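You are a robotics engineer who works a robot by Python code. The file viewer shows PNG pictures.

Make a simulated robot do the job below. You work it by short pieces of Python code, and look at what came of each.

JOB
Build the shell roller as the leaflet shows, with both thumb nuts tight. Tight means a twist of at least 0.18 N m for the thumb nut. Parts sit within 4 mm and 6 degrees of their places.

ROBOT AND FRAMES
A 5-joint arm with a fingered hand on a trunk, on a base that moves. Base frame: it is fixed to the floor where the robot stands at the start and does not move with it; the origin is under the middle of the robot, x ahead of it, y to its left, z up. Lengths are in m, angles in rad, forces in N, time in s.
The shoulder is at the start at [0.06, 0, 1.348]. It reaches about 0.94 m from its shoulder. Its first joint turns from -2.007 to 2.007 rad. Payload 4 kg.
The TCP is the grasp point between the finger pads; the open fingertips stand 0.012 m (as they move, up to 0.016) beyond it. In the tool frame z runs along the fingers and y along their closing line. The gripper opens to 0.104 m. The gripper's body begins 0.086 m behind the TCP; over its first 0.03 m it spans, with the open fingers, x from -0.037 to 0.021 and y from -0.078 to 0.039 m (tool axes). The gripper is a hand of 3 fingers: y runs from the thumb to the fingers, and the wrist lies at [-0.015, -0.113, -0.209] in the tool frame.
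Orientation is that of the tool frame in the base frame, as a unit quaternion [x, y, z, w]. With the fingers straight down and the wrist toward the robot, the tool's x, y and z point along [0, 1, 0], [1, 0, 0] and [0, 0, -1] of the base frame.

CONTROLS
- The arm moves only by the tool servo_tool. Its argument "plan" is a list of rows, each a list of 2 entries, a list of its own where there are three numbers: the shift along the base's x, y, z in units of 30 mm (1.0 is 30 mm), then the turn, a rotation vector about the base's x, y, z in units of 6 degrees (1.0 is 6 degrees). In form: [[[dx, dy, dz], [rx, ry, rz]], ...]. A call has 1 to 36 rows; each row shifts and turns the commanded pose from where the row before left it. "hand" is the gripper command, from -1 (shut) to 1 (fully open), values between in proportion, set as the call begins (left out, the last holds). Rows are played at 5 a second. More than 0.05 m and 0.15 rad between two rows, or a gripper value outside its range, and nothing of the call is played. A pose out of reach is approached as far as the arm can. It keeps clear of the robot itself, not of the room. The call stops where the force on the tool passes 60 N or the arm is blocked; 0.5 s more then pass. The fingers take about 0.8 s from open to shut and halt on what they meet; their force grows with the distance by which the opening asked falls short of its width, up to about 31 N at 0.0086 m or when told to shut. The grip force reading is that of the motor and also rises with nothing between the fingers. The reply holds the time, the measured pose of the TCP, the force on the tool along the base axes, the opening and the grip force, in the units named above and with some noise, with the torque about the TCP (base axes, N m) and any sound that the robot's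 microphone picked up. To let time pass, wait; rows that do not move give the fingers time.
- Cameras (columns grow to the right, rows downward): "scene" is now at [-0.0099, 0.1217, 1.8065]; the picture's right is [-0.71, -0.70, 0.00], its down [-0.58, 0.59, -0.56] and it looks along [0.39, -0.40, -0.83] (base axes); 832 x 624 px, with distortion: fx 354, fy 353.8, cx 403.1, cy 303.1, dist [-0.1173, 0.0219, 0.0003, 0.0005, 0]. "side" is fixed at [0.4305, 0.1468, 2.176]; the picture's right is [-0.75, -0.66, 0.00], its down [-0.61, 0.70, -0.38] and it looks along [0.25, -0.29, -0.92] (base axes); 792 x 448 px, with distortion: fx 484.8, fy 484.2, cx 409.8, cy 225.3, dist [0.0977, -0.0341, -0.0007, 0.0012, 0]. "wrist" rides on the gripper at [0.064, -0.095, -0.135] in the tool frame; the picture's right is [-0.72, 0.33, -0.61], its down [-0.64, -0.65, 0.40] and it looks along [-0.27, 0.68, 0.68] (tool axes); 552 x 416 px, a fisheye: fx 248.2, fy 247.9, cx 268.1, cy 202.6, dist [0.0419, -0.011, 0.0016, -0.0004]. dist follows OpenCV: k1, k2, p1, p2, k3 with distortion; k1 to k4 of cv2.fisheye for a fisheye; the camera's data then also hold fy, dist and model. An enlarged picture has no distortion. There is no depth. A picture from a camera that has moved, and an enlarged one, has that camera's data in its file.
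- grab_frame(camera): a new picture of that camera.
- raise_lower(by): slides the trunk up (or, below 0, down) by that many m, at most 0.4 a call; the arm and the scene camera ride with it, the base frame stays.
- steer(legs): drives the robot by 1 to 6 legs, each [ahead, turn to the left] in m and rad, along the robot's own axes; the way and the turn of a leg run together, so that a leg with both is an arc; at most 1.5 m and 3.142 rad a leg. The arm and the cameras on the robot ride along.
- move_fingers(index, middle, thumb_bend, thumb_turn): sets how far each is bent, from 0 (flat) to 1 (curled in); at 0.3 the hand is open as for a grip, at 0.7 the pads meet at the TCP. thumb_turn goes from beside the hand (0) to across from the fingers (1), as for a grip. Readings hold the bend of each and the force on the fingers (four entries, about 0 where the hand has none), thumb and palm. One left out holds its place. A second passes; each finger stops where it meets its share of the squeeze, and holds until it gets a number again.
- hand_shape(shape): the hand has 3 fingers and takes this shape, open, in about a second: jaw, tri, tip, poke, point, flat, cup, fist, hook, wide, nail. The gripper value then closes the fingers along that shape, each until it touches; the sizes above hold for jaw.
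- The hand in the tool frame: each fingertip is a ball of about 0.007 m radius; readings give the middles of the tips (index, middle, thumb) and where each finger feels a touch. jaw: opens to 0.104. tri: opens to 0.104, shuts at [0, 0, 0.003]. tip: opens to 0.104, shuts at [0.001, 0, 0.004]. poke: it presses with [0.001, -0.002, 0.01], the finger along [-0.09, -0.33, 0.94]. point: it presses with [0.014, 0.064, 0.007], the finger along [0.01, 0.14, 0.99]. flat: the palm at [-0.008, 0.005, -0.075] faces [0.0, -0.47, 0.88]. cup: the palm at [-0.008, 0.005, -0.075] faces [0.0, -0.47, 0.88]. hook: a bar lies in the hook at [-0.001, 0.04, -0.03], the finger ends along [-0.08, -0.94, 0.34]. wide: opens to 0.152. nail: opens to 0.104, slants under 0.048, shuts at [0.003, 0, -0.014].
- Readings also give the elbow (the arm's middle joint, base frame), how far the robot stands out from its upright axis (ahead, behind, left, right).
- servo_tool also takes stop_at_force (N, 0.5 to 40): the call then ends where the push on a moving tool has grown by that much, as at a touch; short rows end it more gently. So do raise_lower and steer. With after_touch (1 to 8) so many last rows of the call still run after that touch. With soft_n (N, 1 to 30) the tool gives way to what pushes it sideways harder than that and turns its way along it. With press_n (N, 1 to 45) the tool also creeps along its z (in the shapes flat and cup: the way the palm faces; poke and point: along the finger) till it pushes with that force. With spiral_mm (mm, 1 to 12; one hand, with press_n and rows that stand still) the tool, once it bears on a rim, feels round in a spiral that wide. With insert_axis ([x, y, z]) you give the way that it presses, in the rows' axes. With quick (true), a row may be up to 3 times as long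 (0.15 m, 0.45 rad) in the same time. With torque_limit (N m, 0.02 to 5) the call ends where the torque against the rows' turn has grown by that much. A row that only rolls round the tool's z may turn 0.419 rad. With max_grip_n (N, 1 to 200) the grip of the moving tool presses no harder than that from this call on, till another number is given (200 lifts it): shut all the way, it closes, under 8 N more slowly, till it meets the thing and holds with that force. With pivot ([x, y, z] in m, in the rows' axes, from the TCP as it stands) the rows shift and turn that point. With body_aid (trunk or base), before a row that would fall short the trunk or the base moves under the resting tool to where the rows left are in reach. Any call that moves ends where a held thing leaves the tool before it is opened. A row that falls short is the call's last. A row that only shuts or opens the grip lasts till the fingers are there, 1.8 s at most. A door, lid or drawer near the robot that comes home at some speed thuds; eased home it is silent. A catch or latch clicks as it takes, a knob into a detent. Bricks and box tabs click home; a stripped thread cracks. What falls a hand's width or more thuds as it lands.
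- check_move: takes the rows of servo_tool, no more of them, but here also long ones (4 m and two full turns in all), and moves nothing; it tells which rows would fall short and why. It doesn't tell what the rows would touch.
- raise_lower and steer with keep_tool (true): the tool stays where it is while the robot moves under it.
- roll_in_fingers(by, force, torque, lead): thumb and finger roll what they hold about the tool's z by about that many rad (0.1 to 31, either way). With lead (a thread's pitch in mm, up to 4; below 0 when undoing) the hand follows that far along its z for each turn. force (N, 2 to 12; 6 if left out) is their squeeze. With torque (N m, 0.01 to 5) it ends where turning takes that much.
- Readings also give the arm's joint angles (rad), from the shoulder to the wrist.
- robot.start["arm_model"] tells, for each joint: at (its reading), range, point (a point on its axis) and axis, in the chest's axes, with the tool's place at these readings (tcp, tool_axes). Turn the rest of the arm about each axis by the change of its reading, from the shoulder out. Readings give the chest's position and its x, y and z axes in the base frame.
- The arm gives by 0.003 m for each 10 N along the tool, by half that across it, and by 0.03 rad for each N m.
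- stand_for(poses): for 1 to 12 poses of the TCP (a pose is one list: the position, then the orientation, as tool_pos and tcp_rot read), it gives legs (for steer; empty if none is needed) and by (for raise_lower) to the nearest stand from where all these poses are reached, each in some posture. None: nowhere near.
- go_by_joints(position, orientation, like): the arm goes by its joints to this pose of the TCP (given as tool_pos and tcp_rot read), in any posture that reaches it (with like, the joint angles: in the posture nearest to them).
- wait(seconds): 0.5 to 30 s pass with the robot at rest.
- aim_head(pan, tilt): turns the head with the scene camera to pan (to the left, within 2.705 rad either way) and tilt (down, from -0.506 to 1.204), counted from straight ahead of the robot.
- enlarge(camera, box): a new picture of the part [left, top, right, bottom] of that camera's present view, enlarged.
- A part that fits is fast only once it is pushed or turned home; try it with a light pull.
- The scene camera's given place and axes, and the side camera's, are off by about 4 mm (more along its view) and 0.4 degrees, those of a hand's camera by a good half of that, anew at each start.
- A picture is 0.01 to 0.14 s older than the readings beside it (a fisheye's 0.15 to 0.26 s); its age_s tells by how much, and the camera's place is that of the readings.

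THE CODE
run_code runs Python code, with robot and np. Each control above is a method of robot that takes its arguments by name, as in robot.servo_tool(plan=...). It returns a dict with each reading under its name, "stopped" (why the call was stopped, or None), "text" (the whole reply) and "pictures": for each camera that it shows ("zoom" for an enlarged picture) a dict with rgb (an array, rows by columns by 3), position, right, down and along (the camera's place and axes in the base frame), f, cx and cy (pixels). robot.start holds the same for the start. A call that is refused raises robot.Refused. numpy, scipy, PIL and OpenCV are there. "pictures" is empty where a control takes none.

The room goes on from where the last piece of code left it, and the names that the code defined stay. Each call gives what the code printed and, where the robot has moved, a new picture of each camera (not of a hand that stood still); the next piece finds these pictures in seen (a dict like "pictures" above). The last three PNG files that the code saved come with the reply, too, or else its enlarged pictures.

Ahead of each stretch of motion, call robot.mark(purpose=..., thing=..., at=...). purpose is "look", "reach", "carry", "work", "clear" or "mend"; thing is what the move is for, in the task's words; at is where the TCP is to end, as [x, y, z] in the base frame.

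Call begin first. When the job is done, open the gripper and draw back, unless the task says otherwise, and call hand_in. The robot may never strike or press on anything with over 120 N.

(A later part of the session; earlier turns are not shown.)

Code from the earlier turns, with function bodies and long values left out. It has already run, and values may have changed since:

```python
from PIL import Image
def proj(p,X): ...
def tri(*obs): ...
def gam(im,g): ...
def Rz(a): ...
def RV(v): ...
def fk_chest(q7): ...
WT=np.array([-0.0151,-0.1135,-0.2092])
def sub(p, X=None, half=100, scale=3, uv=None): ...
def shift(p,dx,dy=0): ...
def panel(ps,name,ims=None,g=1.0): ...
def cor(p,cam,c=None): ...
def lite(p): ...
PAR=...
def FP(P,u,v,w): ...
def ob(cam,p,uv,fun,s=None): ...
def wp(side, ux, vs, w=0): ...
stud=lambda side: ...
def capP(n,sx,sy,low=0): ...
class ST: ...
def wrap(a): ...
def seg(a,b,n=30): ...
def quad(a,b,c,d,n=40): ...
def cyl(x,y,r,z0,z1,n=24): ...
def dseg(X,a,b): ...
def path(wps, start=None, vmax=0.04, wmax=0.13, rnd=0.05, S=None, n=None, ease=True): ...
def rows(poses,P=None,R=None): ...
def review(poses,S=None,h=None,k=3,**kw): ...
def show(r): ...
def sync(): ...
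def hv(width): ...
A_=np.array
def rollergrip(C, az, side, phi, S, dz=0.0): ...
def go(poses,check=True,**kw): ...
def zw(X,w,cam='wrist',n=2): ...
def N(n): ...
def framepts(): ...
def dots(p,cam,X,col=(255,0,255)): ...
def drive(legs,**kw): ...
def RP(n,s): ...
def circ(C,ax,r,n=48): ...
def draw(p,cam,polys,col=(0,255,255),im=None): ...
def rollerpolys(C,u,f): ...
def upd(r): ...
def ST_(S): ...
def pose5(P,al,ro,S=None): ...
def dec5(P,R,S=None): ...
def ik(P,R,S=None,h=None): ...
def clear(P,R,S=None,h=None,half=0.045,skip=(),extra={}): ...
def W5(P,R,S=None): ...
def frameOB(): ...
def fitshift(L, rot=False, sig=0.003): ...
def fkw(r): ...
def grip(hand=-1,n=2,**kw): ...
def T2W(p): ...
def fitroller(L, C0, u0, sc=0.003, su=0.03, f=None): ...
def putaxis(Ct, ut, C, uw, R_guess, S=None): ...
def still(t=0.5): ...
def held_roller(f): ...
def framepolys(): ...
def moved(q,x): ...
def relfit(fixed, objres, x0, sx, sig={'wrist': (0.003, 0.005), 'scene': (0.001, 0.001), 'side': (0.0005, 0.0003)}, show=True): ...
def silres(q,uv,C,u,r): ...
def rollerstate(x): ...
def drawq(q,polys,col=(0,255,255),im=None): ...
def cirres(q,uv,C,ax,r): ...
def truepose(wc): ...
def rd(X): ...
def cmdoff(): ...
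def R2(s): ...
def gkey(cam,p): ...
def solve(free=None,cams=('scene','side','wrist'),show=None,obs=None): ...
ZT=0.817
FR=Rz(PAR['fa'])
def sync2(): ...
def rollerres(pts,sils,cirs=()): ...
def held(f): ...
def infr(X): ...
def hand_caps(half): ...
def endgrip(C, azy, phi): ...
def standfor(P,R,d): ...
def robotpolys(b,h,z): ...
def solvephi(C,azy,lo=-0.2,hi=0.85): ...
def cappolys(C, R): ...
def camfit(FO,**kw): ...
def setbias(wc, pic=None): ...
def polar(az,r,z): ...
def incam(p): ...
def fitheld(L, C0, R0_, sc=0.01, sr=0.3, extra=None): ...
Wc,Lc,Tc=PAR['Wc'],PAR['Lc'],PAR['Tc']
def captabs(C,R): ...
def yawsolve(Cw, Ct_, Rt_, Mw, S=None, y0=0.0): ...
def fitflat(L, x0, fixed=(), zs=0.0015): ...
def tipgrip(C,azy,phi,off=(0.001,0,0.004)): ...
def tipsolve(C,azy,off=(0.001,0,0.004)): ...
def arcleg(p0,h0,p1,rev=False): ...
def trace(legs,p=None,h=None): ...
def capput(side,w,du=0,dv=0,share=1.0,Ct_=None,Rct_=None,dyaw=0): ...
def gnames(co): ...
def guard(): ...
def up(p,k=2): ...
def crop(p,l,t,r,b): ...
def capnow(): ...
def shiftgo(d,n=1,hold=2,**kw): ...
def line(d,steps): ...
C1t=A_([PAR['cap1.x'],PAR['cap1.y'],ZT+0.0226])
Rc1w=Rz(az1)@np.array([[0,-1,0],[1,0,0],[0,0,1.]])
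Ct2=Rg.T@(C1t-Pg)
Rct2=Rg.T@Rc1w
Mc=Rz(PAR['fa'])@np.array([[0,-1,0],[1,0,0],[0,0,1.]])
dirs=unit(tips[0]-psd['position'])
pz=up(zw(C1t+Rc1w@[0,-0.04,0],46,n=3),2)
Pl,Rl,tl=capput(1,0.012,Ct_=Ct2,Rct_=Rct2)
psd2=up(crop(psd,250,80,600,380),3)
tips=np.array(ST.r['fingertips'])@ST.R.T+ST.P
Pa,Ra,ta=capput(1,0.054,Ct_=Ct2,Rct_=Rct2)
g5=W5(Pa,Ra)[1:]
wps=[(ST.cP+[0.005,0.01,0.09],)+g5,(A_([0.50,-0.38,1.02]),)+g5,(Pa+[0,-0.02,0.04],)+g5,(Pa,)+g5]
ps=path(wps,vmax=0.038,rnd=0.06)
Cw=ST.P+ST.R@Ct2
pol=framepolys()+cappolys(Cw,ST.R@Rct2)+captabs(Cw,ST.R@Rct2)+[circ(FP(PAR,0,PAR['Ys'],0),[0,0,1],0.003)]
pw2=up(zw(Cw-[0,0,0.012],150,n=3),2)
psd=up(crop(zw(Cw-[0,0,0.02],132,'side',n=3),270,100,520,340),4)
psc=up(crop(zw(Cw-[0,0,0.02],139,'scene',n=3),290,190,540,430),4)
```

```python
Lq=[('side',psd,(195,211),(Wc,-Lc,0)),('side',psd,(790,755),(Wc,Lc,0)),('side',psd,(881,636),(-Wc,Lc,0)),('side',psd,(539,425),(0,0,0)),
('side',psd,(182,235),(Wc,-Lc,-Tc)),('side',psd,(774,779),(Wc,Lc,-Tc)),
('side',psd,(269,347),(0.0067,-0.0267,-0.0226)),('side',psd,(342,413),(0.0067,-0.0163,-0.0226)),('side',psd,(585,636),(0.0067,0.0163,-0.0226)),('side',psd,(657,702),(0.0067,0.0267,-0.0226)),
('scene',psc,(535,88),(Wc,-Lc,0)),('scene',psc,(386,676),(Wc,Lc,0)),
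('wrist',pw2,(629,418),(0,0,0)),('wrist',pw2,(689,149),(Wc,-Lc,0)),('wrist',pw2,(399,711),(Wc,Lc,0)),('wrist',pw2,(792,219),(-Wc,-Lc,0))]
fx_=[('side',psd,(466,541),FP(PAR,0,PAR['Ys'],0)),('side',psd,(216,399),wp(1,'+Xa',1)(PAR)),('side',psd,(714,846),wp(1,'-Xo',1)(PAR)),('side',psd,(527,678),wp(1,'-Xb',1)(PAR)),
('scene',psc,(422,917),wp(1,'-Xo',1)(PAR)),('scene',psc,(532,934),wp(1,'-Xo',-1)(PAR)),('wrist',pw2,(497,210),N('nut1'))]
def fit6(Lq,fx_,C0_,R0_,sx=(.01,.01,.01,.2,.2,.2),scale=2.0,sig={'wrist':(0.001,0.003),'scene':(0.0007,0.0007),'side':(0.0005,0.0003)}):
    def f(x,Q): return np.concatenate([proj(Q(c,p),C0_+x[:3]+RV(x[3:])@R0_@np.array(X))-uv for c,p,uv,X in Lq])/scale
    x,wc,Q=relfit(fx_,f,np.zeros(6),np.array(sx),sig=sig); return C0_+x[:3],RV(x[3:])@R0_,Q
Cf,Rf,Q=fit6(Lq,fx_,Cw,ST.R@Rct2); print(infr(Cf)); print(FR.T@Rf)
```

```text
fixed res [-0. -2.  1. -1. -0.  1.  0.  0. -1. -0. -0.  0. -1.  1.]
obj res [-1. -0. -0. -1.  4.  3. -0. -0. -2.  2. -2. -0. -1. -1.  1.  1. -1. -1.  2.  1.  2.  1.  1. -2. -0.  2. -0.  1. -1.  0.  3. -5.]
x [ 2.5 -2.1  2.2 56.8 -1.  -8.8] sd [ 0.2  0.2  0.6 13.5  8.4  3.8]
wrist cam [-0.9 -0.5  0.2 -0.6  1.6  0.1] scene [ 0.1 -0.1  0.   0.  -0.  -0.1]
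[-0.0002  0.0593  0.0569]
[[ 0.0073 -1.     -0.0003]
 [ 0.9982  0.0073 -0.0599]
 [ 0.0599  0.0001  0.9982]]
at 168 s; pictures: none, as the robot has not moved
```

```python
Ct=ST.R.T@(Cf-ST.P); Rct=ST.R.T@Rf; guard()
tgt=A_([0.0002,PAR['Ys']-0.0003,0.0455])
e=tgt-capnow(); r=shiftgo(FR@e,2,2); c=capnow(); print(c)
e=tgt-c
if np.hypot(e[0],e[1])<0.0013:
    st=[list(FR@[e[0]*0.7,e[1]*0.7,-0.001])]+[[0,0,-0.002]]*3+[[0,0,-0.004]]*5+[[0,0,-0.002]]*3
    r=go(line(None,st),stop_at_force=2.5); print(capnow()); still(); print(capnow(),ST.r['wrist_force'])
Cw=ST.P+ST.R@Ct; pol=framepolys()+cappolys(Cw,ST.R@Rct)
pw2=up(zw(Cw,130,n=2),2)
Image.fromarray(draw(pw2,'wrist',pol)).save('a.png')
psd=up(crop(zw(Cw-[0,0,0.01],132,'side',n=3),270,100,520,340),4); panel([psd,psd],'b.png',[draw(psd,'side',pol),psd['rgb']]); None
```

```text
t 169.2 stop None P [ 0.4667 -0.12    0.97  ] dP mm [-0.4  0.9  0.7] dR deg [-0.05  0.01  0.05] F [-0.2, -0.3, -1.7] T [0.0, -0.04, -0.03] w 0.08 gf 11.0 ff [8.9, 0.1, 0.0, 0.0, 8.9, 0.0]
{'mean force': [0.17, 0.0, -1.28], 'touch': [[0.0006, 0.0407, 0.0013], None, [-0.0003, -0.0393, 0.0028]], "joints allow a turn about the tool's z of": [0.0, 0.0]}
[0.0026 0.0612 0.0455]
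at 169 s; pictures: scene, wrist, side, a.png, b.png
```

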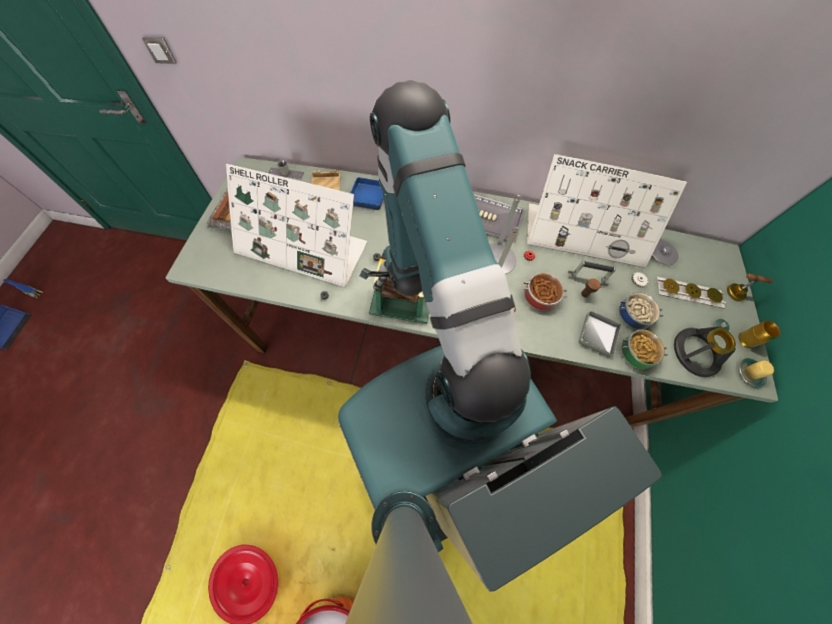

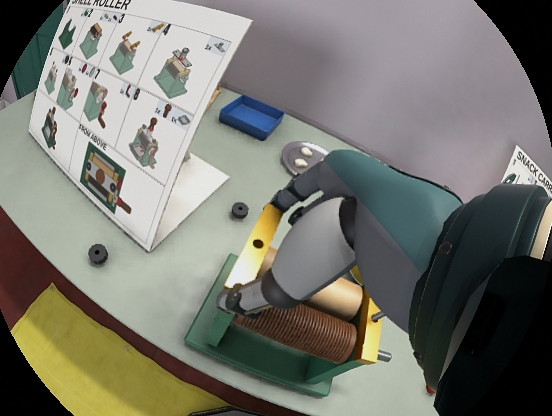

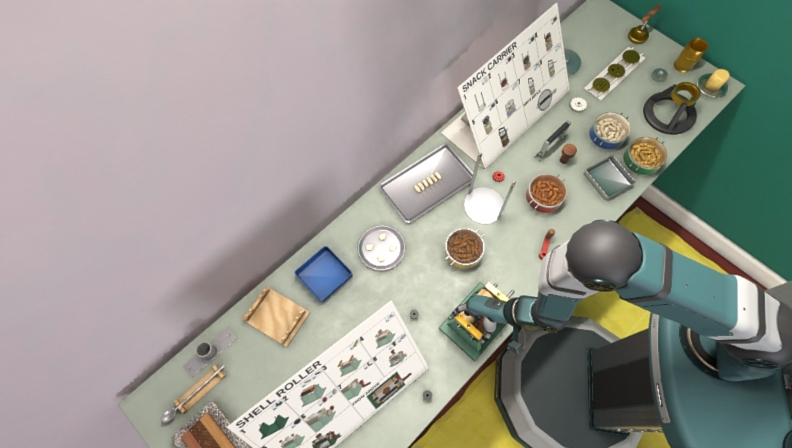

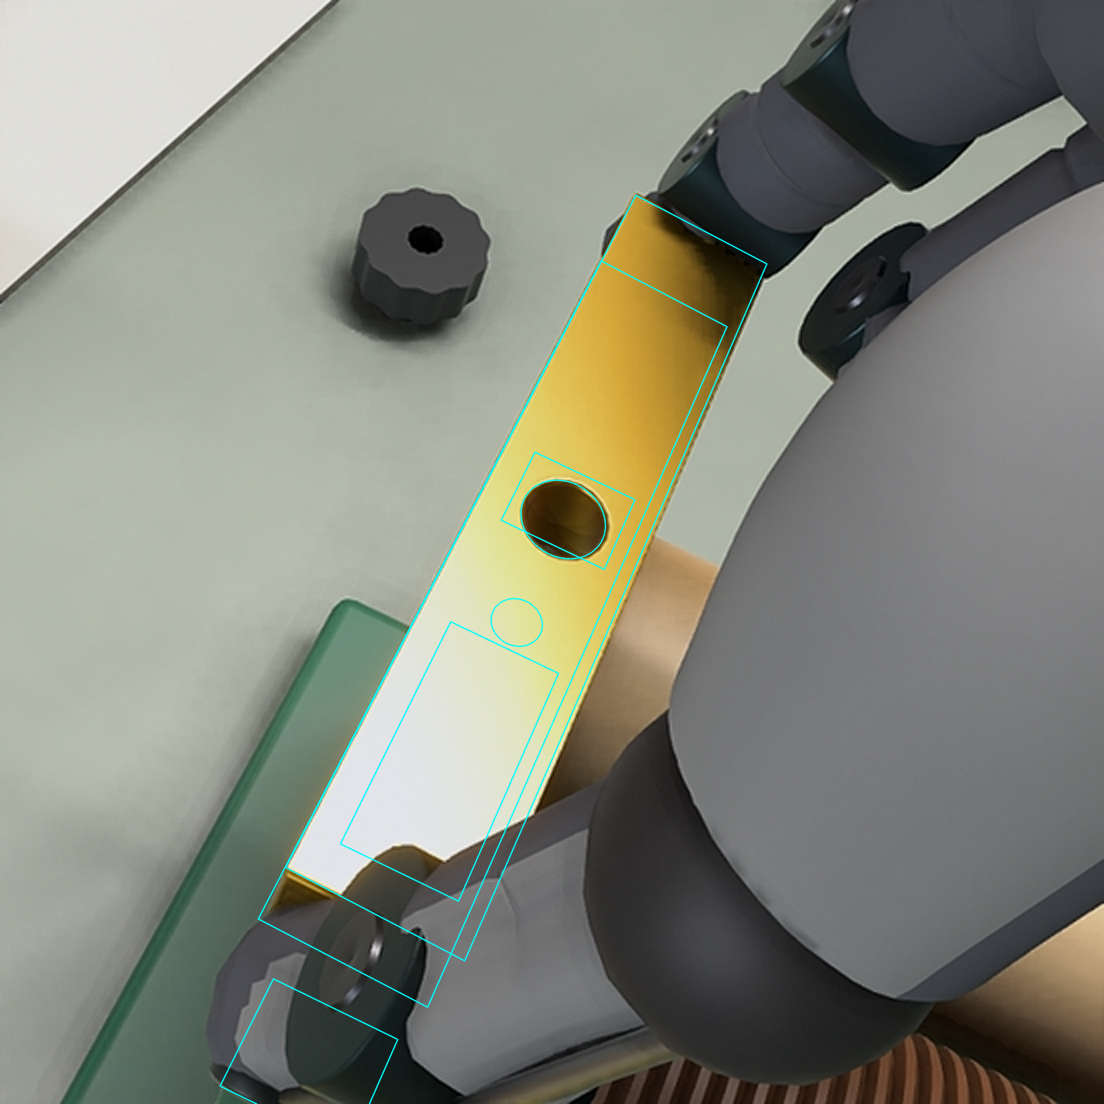

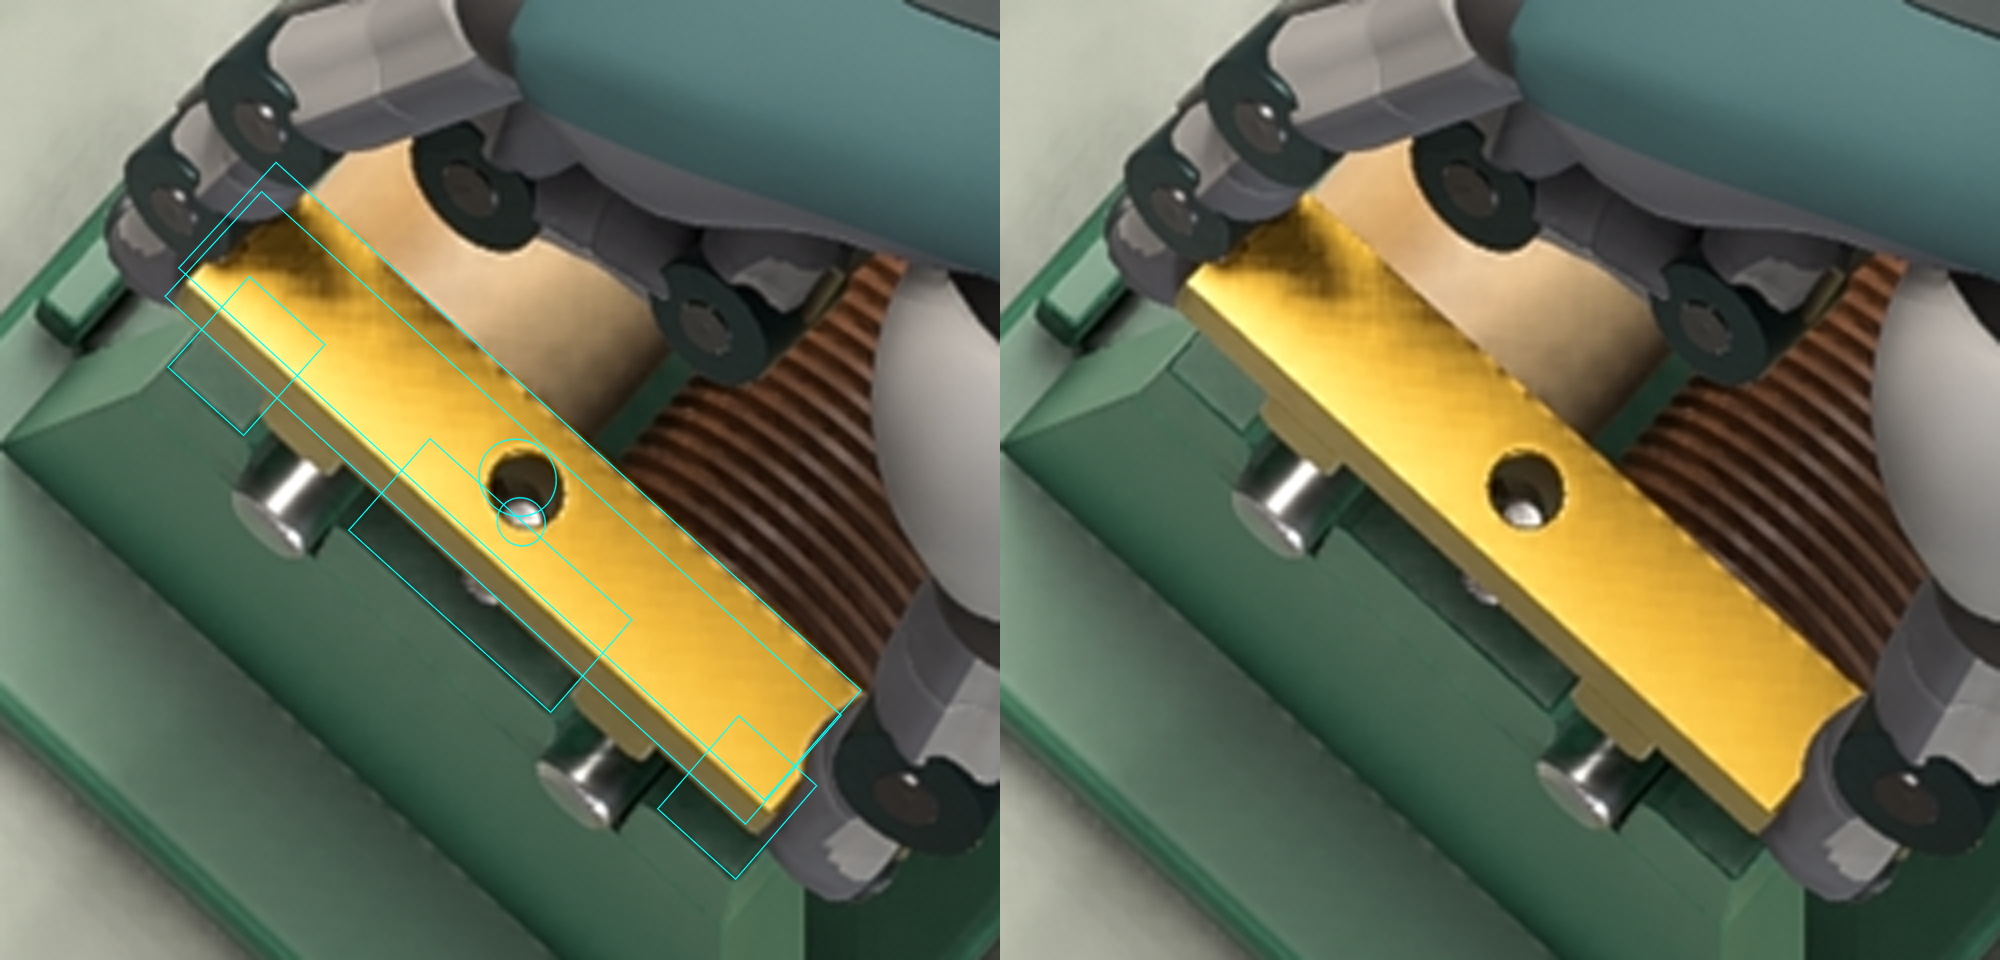

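```python
st=[list(FR@[-0.0008,-0.0005,-0.001])]+[[0,0,-0.002]]*3+[[0,0,-0.004]]*5+[[0,0,-0.002]]*3+[[0,0,-0.001]]
r=go(line(None,st),stop_at_force=2.5); print(capnow()); still(); print(capnow(),ST.r['wrist_force'])
Cw=FP(PAR,0,PAR['Ys'],Tc); pol=framepolys()+cappolys(Cw,Mc)
pw2=up(zw(Cw,130,n=2),2)
Image.fromarray(draw(pw2,'wrist',pol)).save('a.png')
psd=up(crop(zw(Cw-[0,0,0.01],132,'side',n=3),270,100,520,340),4); panel([psd,psd],'b.png',[draw(psd,'side',pol),psd['rgb']]); None
```

```text
t 172.7 stop stopped in row 13: the force on the tool changed by as much as was asked; the commanded pose now lies on the row's line, as far along as the tool got P [ 0.4647 -0.12    0.9382] dP mm [-1.5  1.3  2.9] dR deg [0.12 0.17 0.09] F [-0.3, -0.3, -0.8] T [-0.02, 0.04, -0.02] w 0.0802 gf 11.2 ff [8.9, 0.0, 0.0, 0.1, 9.0, 0.0]
{'touch': [[-0.0001, 0.0408, 0.0001], None, [0.0005, -0.0387, 0.003]], "joints allow a turn about the tool's z of": [0.0, 0.0], 'stopped in row 13': "the force on the tool changed by as much as was asked; the commanded pose now lies on the row's line, as far along as the tool got"}
[0.0006 0.0611 0.0137]
[0.0006 0.0606 0.014 ] [0.6, 0.3, -0.3]
at 173 s; pictures: scene, wrist, side, a.png, b.png
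```

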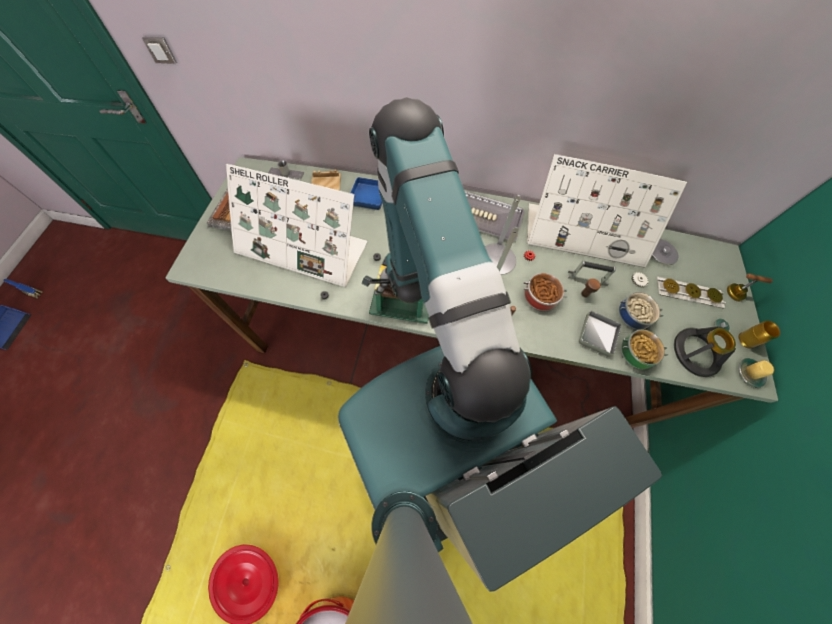

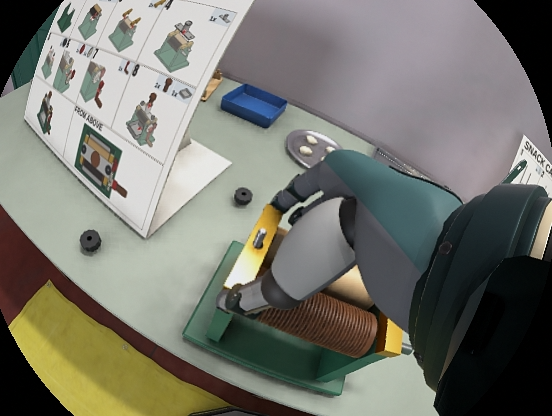

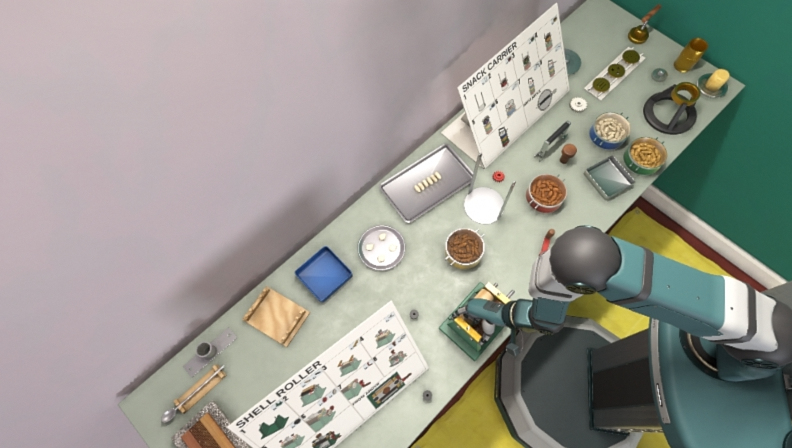

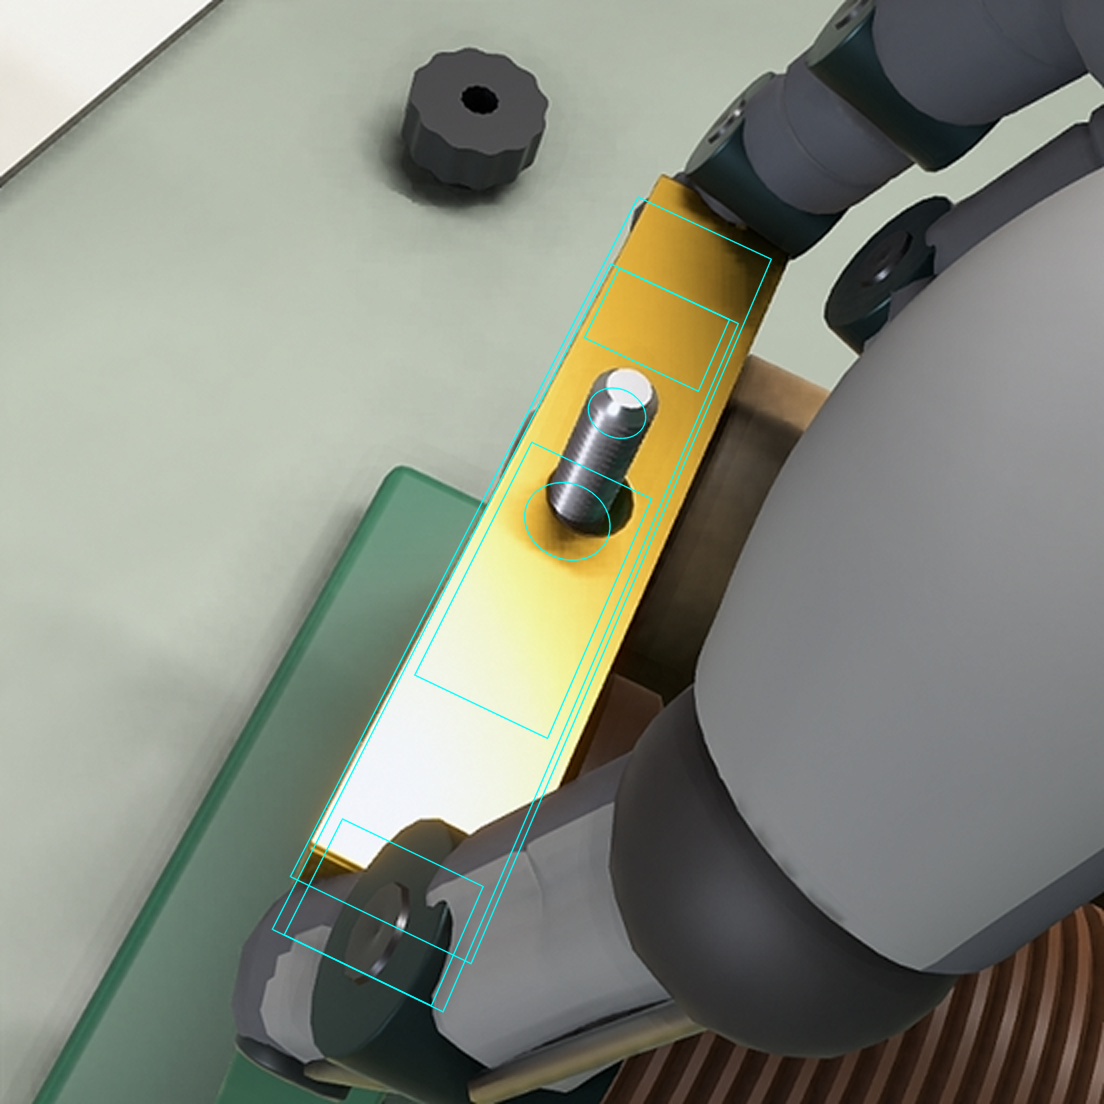

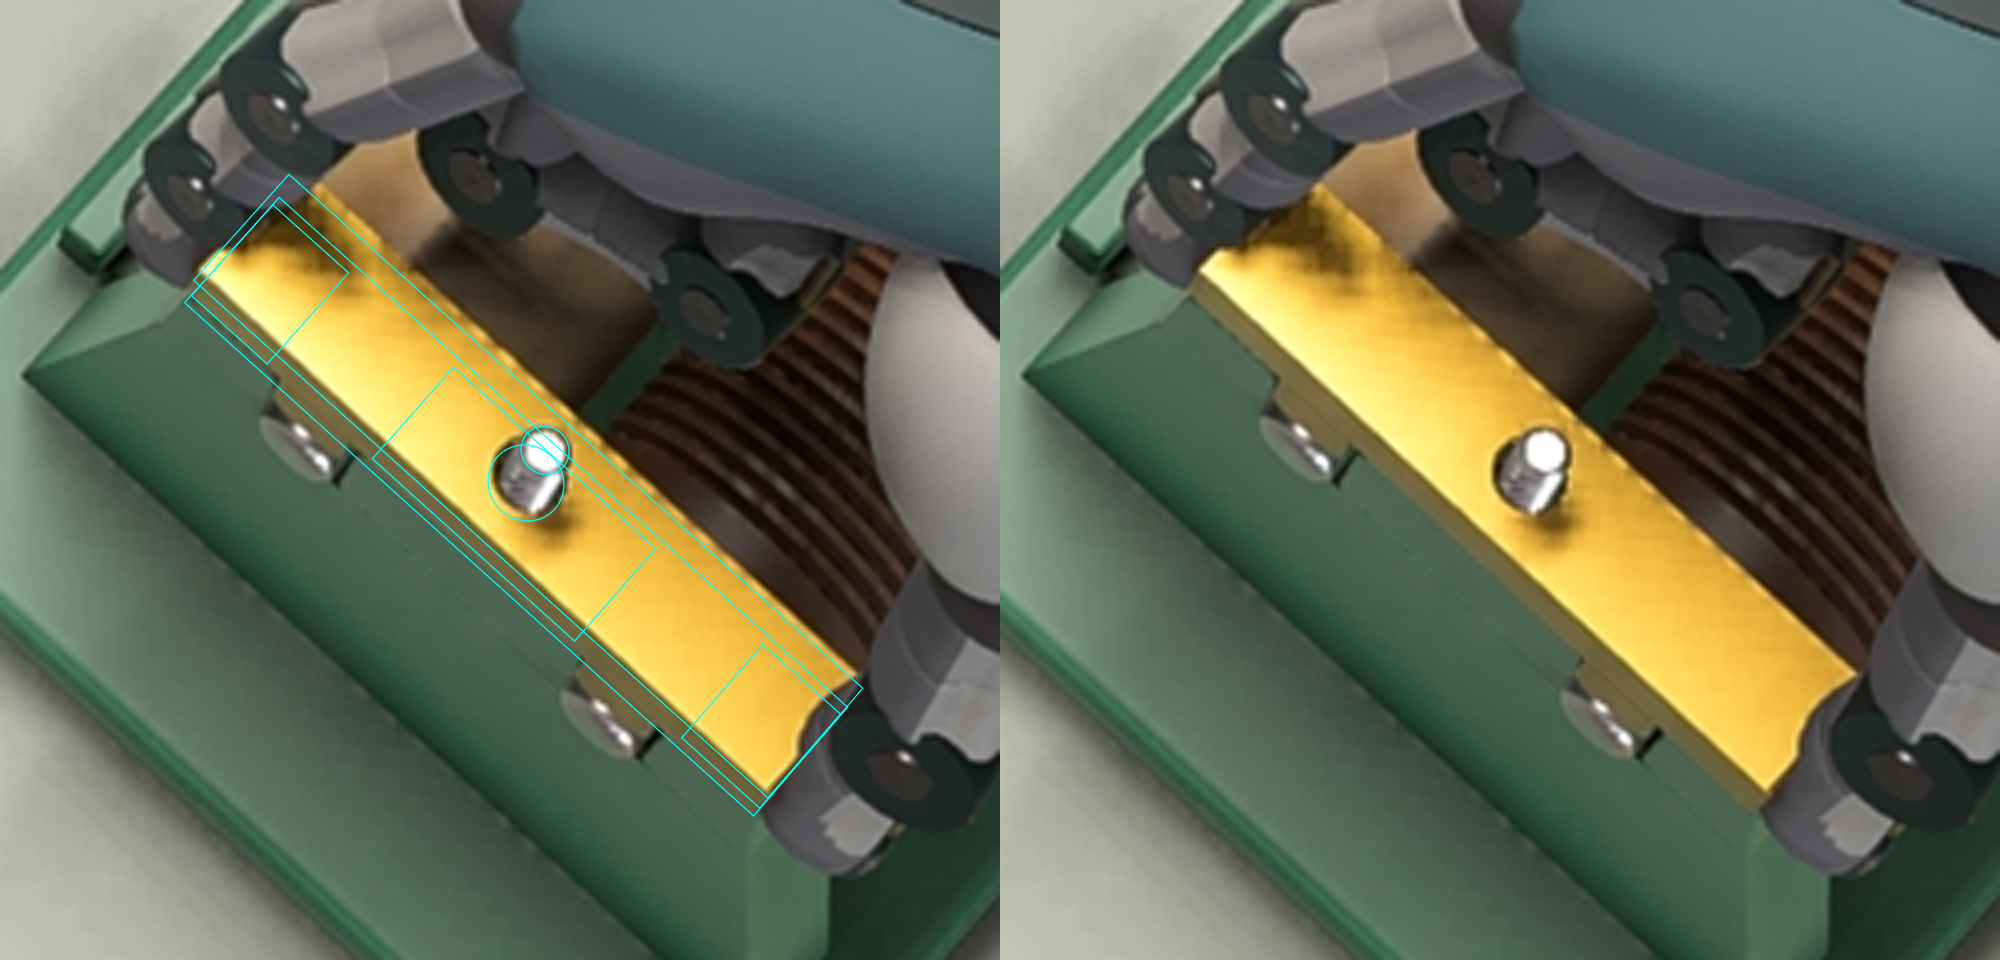

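```python
hc=hand_caps(np.zeros(3),np.eye(3),0.032) if hand_caps.__code__.co_argcount>=3 else None
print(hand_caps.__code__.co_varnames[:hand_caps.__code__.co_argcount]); print(hc)
H=N('hpt'); p1=up(zw(H-[0,0,0.03],132,'side',n=3),1); p2=zw(H-[0,0,0.03],139,'scene',n=3)
wl=[A_([[1.009+0.057*(y-0.15),y,ZT] for y in np.linspace(0.1,0.6,6)])]
pol=[circ(H,[0,0,1],0.019),circ(N('hph1'),[0,0,1],0.004),circ(N('hph2'),[0,0,1],0.004)]+wl
p1=up(p1,2);p2=up(p2,2)
Image.fromarray(draw(p1,'side',pol)).save('a.png');Image.fromarray(draw(p2,'scene',pol)).save('b.png')
```

```text
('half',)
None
at 173 s; pictures: a.png, b.png
```

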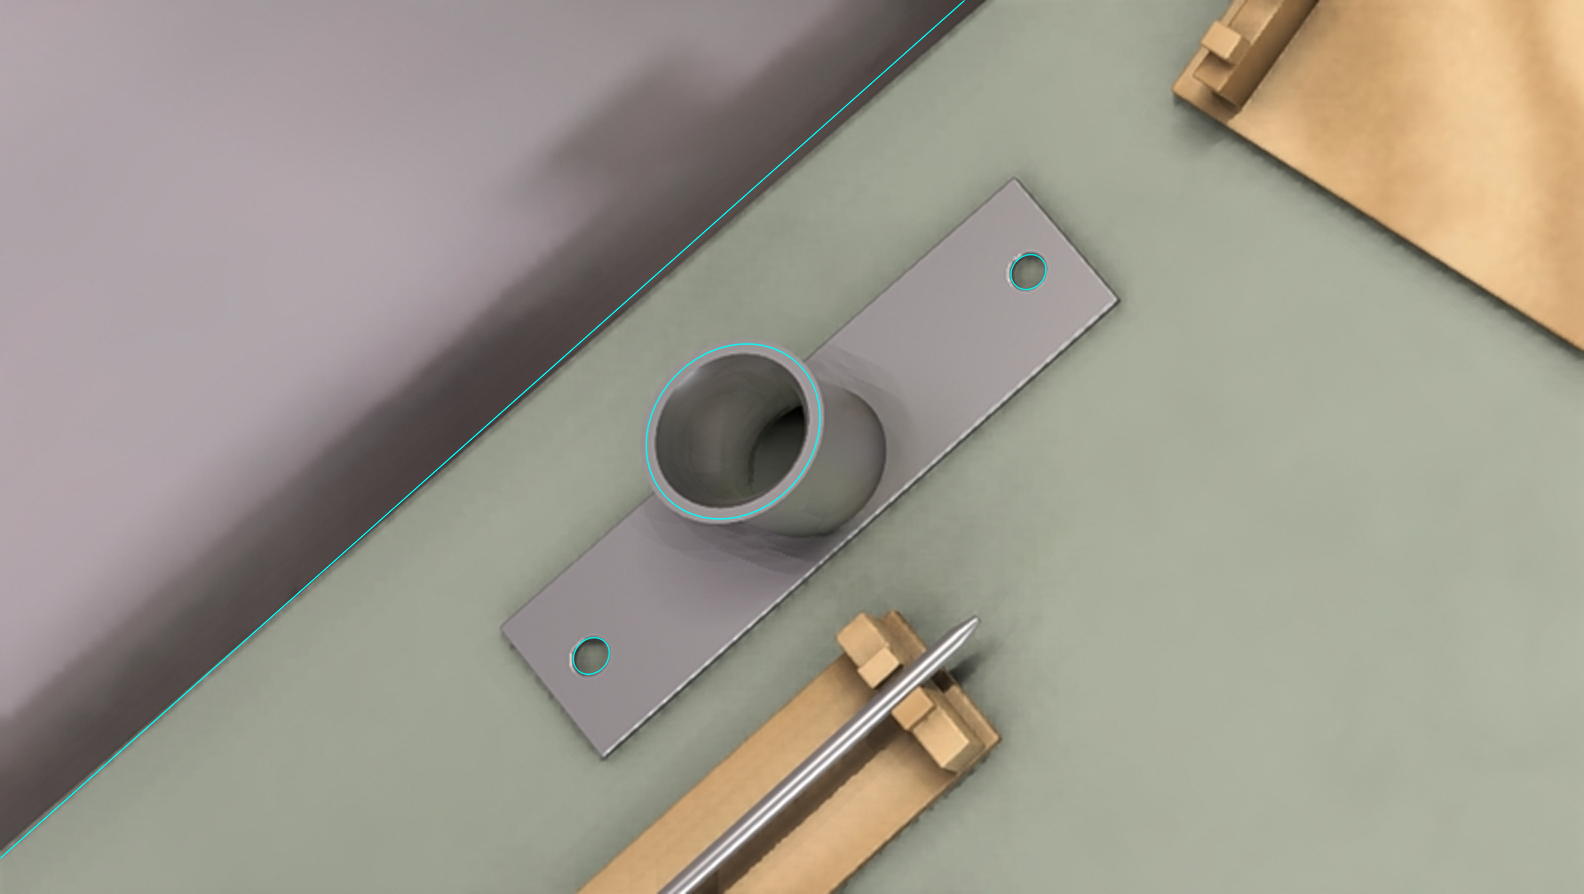

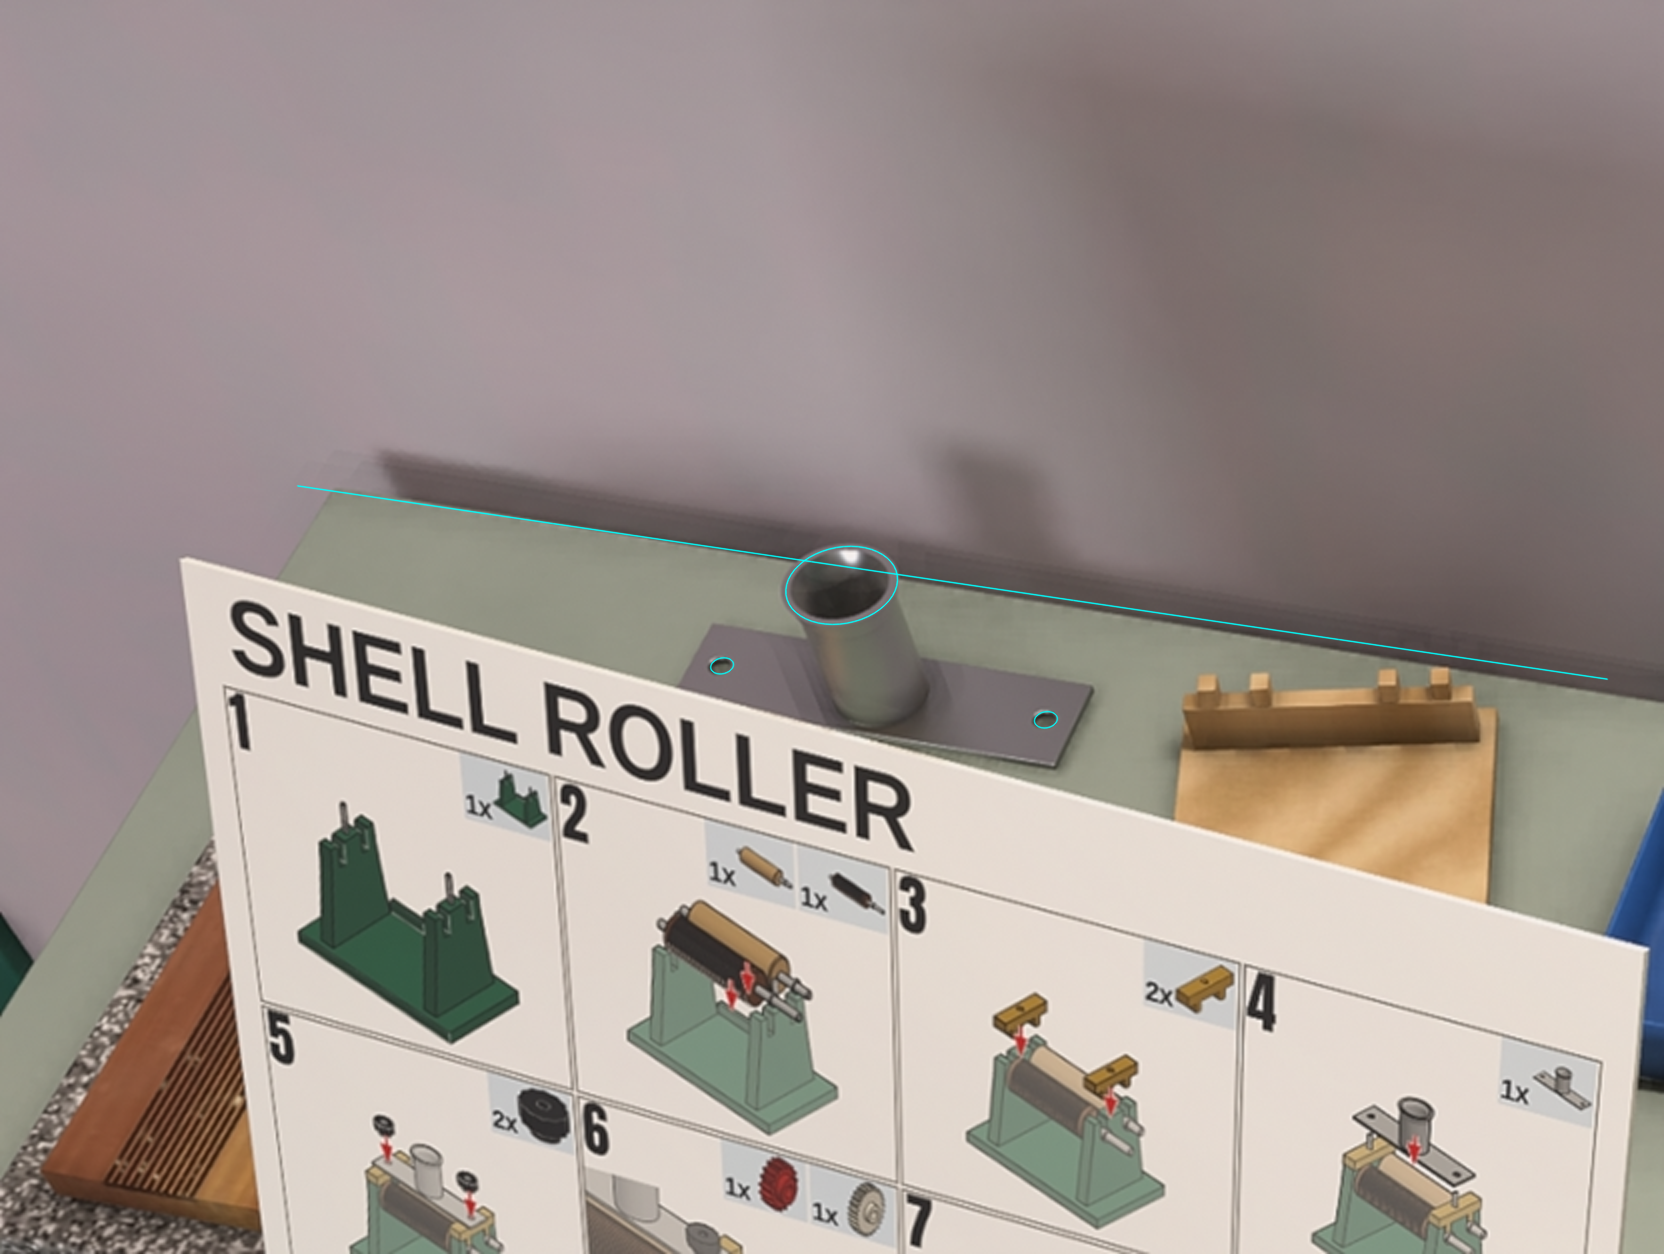

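```python
print(tri((cor(p1,'side'),(668,62)),(cor(p2,'scene'),(965,440))))
print(tri((cor(p1,'side'),(725,105)),(cor(p2,'scene'),(1030,460))))
print(hand_caps(0.032)); print(hand_caps(0.059))
q=cor(p1,'side')
for r_,z_ in((0.0198,0.868),(0.017,0.8215),(0.0175,0.855)): pass
im=draw(up(crop(p1,600,300,940,600),3),'side',[circ(H,[0,0,1],0.0198),circ([H[0],H[1],0.8215],[0,0,1],0.0175)])
im2=draw(up(crop(p2,720,500,1020,800),3),'scene',[circ(H,[0,0,1],0.0198),circ([H[0],H[1],0.8215],[0,0,1],0.0175)])
Image.fromarray(np.hstack([gam(im,0.8),gam(im2,0.8)])).save('a.png')
```

```text
(array([1.0183, 0.3122, 0.8879]), [0.0083, 0.0083])
(array([1.0138, 0.3017, 0.8779]), [0.004, 0.004])
{'wrist': (array([-0.0151, -0.1135, -0.2092]), array([-0.0151, -0.1129, -0.2084]), 0.055), 'neck': (array([-0.0151, -0.1135, -0.2092]), array([-0.0151, -0.0473, -0.1214]), 0.04), 'palm': (array([-0.0151, -0.0473, -0.1214]), [-0.003, 0.018, -0.07], 0.026), 'thumbb': ([0.002, -0.03, -0.085], [0.002, -0.043000000000000003, -0.045], 0.018), 'thumb': ([0.002, -0.043000000000000003, -0.045], [0, -0.032, 0.003], 0.009), 'f1': ([0.012, 0.035, -0.068], array([ 0.009,  0.061, -0.028]), 0.011), 'f2': ([-0.015, 0.035, -0.068], array([-0.013,  0.061, -0.028]), 0.011), 'f1t': (array([ 0.009,  0.061, -0.028]), [0.006, 0.032, 0.004], 0.009), 'f2t': (array([-0.013,  0.061, -0.028]), [-0.011, 0.032, 0.004], 0.009), 'cam': ([0.068, -0.105, -0.145], [0.068, -0.105, -0.146], 0.028), 'camarm': ([0.068, -0.105, -0.145], array([-0.0151, -0.0714, -0.1533]), 0.012)}
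{'wrist': (array([-0.0151, -0.1135, -0.2092]), array([-0.0151, -0.1129, -0.2084]), 0.055), 'neck': (array([-0.0151, -0.1135, -0.2092]), array([-0.0151, -0.0473, -0.1214]), 0.04), 'palm': (array([-0.0151, -0.0473, -0.1214]), [-0.003, 0.018, -0.07], 0.026), 'thumbb': ([0.002, -0.03, -0.085], [0.002, -0.04975, -0.045], 0.018), 'thumb': ([0.002, -0.04975, -0.045], [0, -0.059, 0.003], 0.009), 'f1': ([0.012, 0.035, -0.068], array([ 0.009 ,  0.064 , -0.0393]), 0.011), 'f2': ([-0.015, 0.035, -0.068], array([-0.013 ,  0.064 , -0.0393]), 0.011), 'f1t': (array([ 0.009 ,  0.064 , -0.0393]), [0.006, 0.059, 0.004], 0.009), 'f2t': (array([-0.013 ,  0.064 , -0.0393]), [-0.011, 0.059, 0.004], 0.009), 'cam': ([0.068, -0.105, -0.145], [0.068, -0.105, -0.146], 0.028), 'camarm': ([0.068, -0.105, -0.145], array([-0.0151, -0.0714, -0.1533]), 0.012)}
at 173 s; pictures: a.png
```

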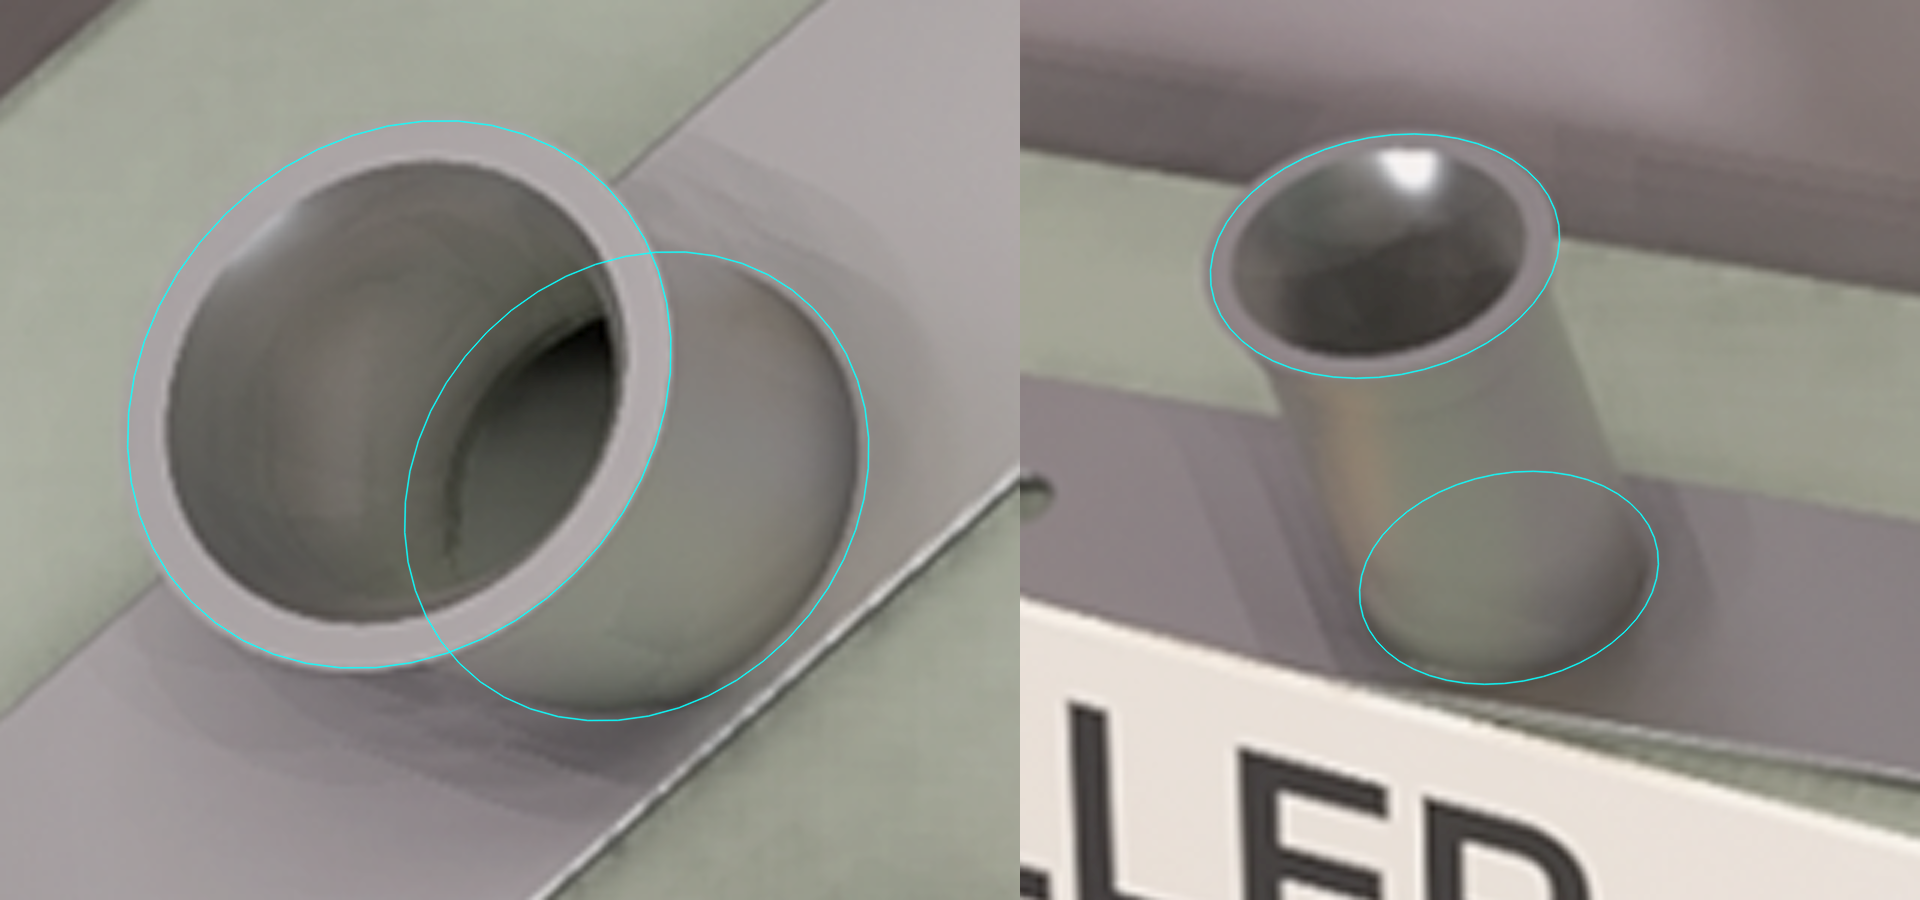

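```python
Hg=A_([H[0],H[1],0.850]); hop_az=np.arctan2(*(N('hph1')-N('hph2'))[[1,0]]); dyaw=np.pi/2+PAR['fa']-hop_az; print(np.degrees([hop_az,dyaw]))
OFFT=(0.0005,-0.0003,0.004)
Hput=FP(PAR,0,0,Tc+0.850-ZT)
Pq,Rq,ph=tipsolve(Hput,np.radians(42),OFFT); azput=dec5(Pq,Rq)[0]; print('put az',np.degrees([azput,ph]),ik(Pq,Rq)[3],ik(Pq+[0,0,0.035],Rq)[3])
Rpk=Rz(-dyaw)@Rq; Ppk=Hg-Rpk@A_(OFFT)
for d in (0.56,0.58,0.60): 
    Sx,az=standfor(Ppk,Rpk,d); print(d,Sx,np.degrees(az),np.hypot(d,1.348-(Ppk+Rpk@WT)[2]))
Sx,az=standfor(Ppk,Rpk,0.585); Sh=np.r_[Sx,1.348]
print(clear(Ppk,Rpk,S=Sh,h=np.radians(50),half=0.032)[:6])
from scipy.optimize import fsolve
def endS(x,t1,L1_=0.05):
    legs=[[L1_,x[0]],[x[1],t1]]; p=ST.c[:2].copy(); h=ST.h
    for L,t in legs:
        ch=L*(np.sinc(t/2/np.pi)); p=p+ch*A_([np.cos(h+t/2),np.sin(h+t/2)]); h+=t
    return p+0.06*A_([np.cos(h),np.sin(h)]),legs
for t1 in (-0.4,-0.6,-0.8):
  for l1 in (0.04,0.08):
    x=fsolve(lambda x:endS(x,t1,l1)[0]-Sx,[0.8,0.5]); legs=endS(x,t1,l1)[1]; print(np.round(legs,3).tolist()); trace(legs)
```

```text
[85.6199  2.293 ]
put az [ 23.8229 -14.3435] 0.3220121823601218 0.305777258422021
0.56 [0.3262 0.1033] 21.50877966830196 0.6295259955585604
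0.58 [0.3076 0.0959] 21.50877966830196 0.6473816332612445
0.6 [0.289  0.0886] 21.50877966830196 0.6653592857126115
[(0.006, 'wall', 'f2'), (0.023, 'table', 'f1t'), (0.048, 'leaflet', 'fore'), (0.264, 'blue', 'thumbb'), (0.391, 'frame', 'upper'), (0.572, 'pots', 'fore')]
[[0.04, 0.72], [0.438, -0.4]]
end [0.266 0.047] 52.2 S [0.303 0.094] leg gap 0.021 column gap 0.045
[[0.08, 0.733], [0.399, -0.4]]
end [0.267 0.046] 53.0 S [0.303 0.094] leg gap 0.011 column gap 0.043
[[0.04, 0.828], [0.443, -0.6]]
end [0.262 0.05 ] 46.9 S [0.303 0.094] leg gap 0.03 column gap 0.061
[[0.08, 0.837], [0.404, -0.6]]
end [0.262 0.05 ] 47.5 S [0.303 0.094] leg gap 0.017 column gap 0.059
[[0.04, 0.935], [0.45, -0.8]]
end [0.258 0.054] 41.6 S [0.303 0.094] leg gap 0.036 column gap 0.077
[[0.08, 0.94], [0.411, -0.8]]
end [0.258 0.054] 41.9 S [0.303 0.094] leg gap 0.02 column gap 0.076
at 173 s; pictures: none, as the robot has not moved
```

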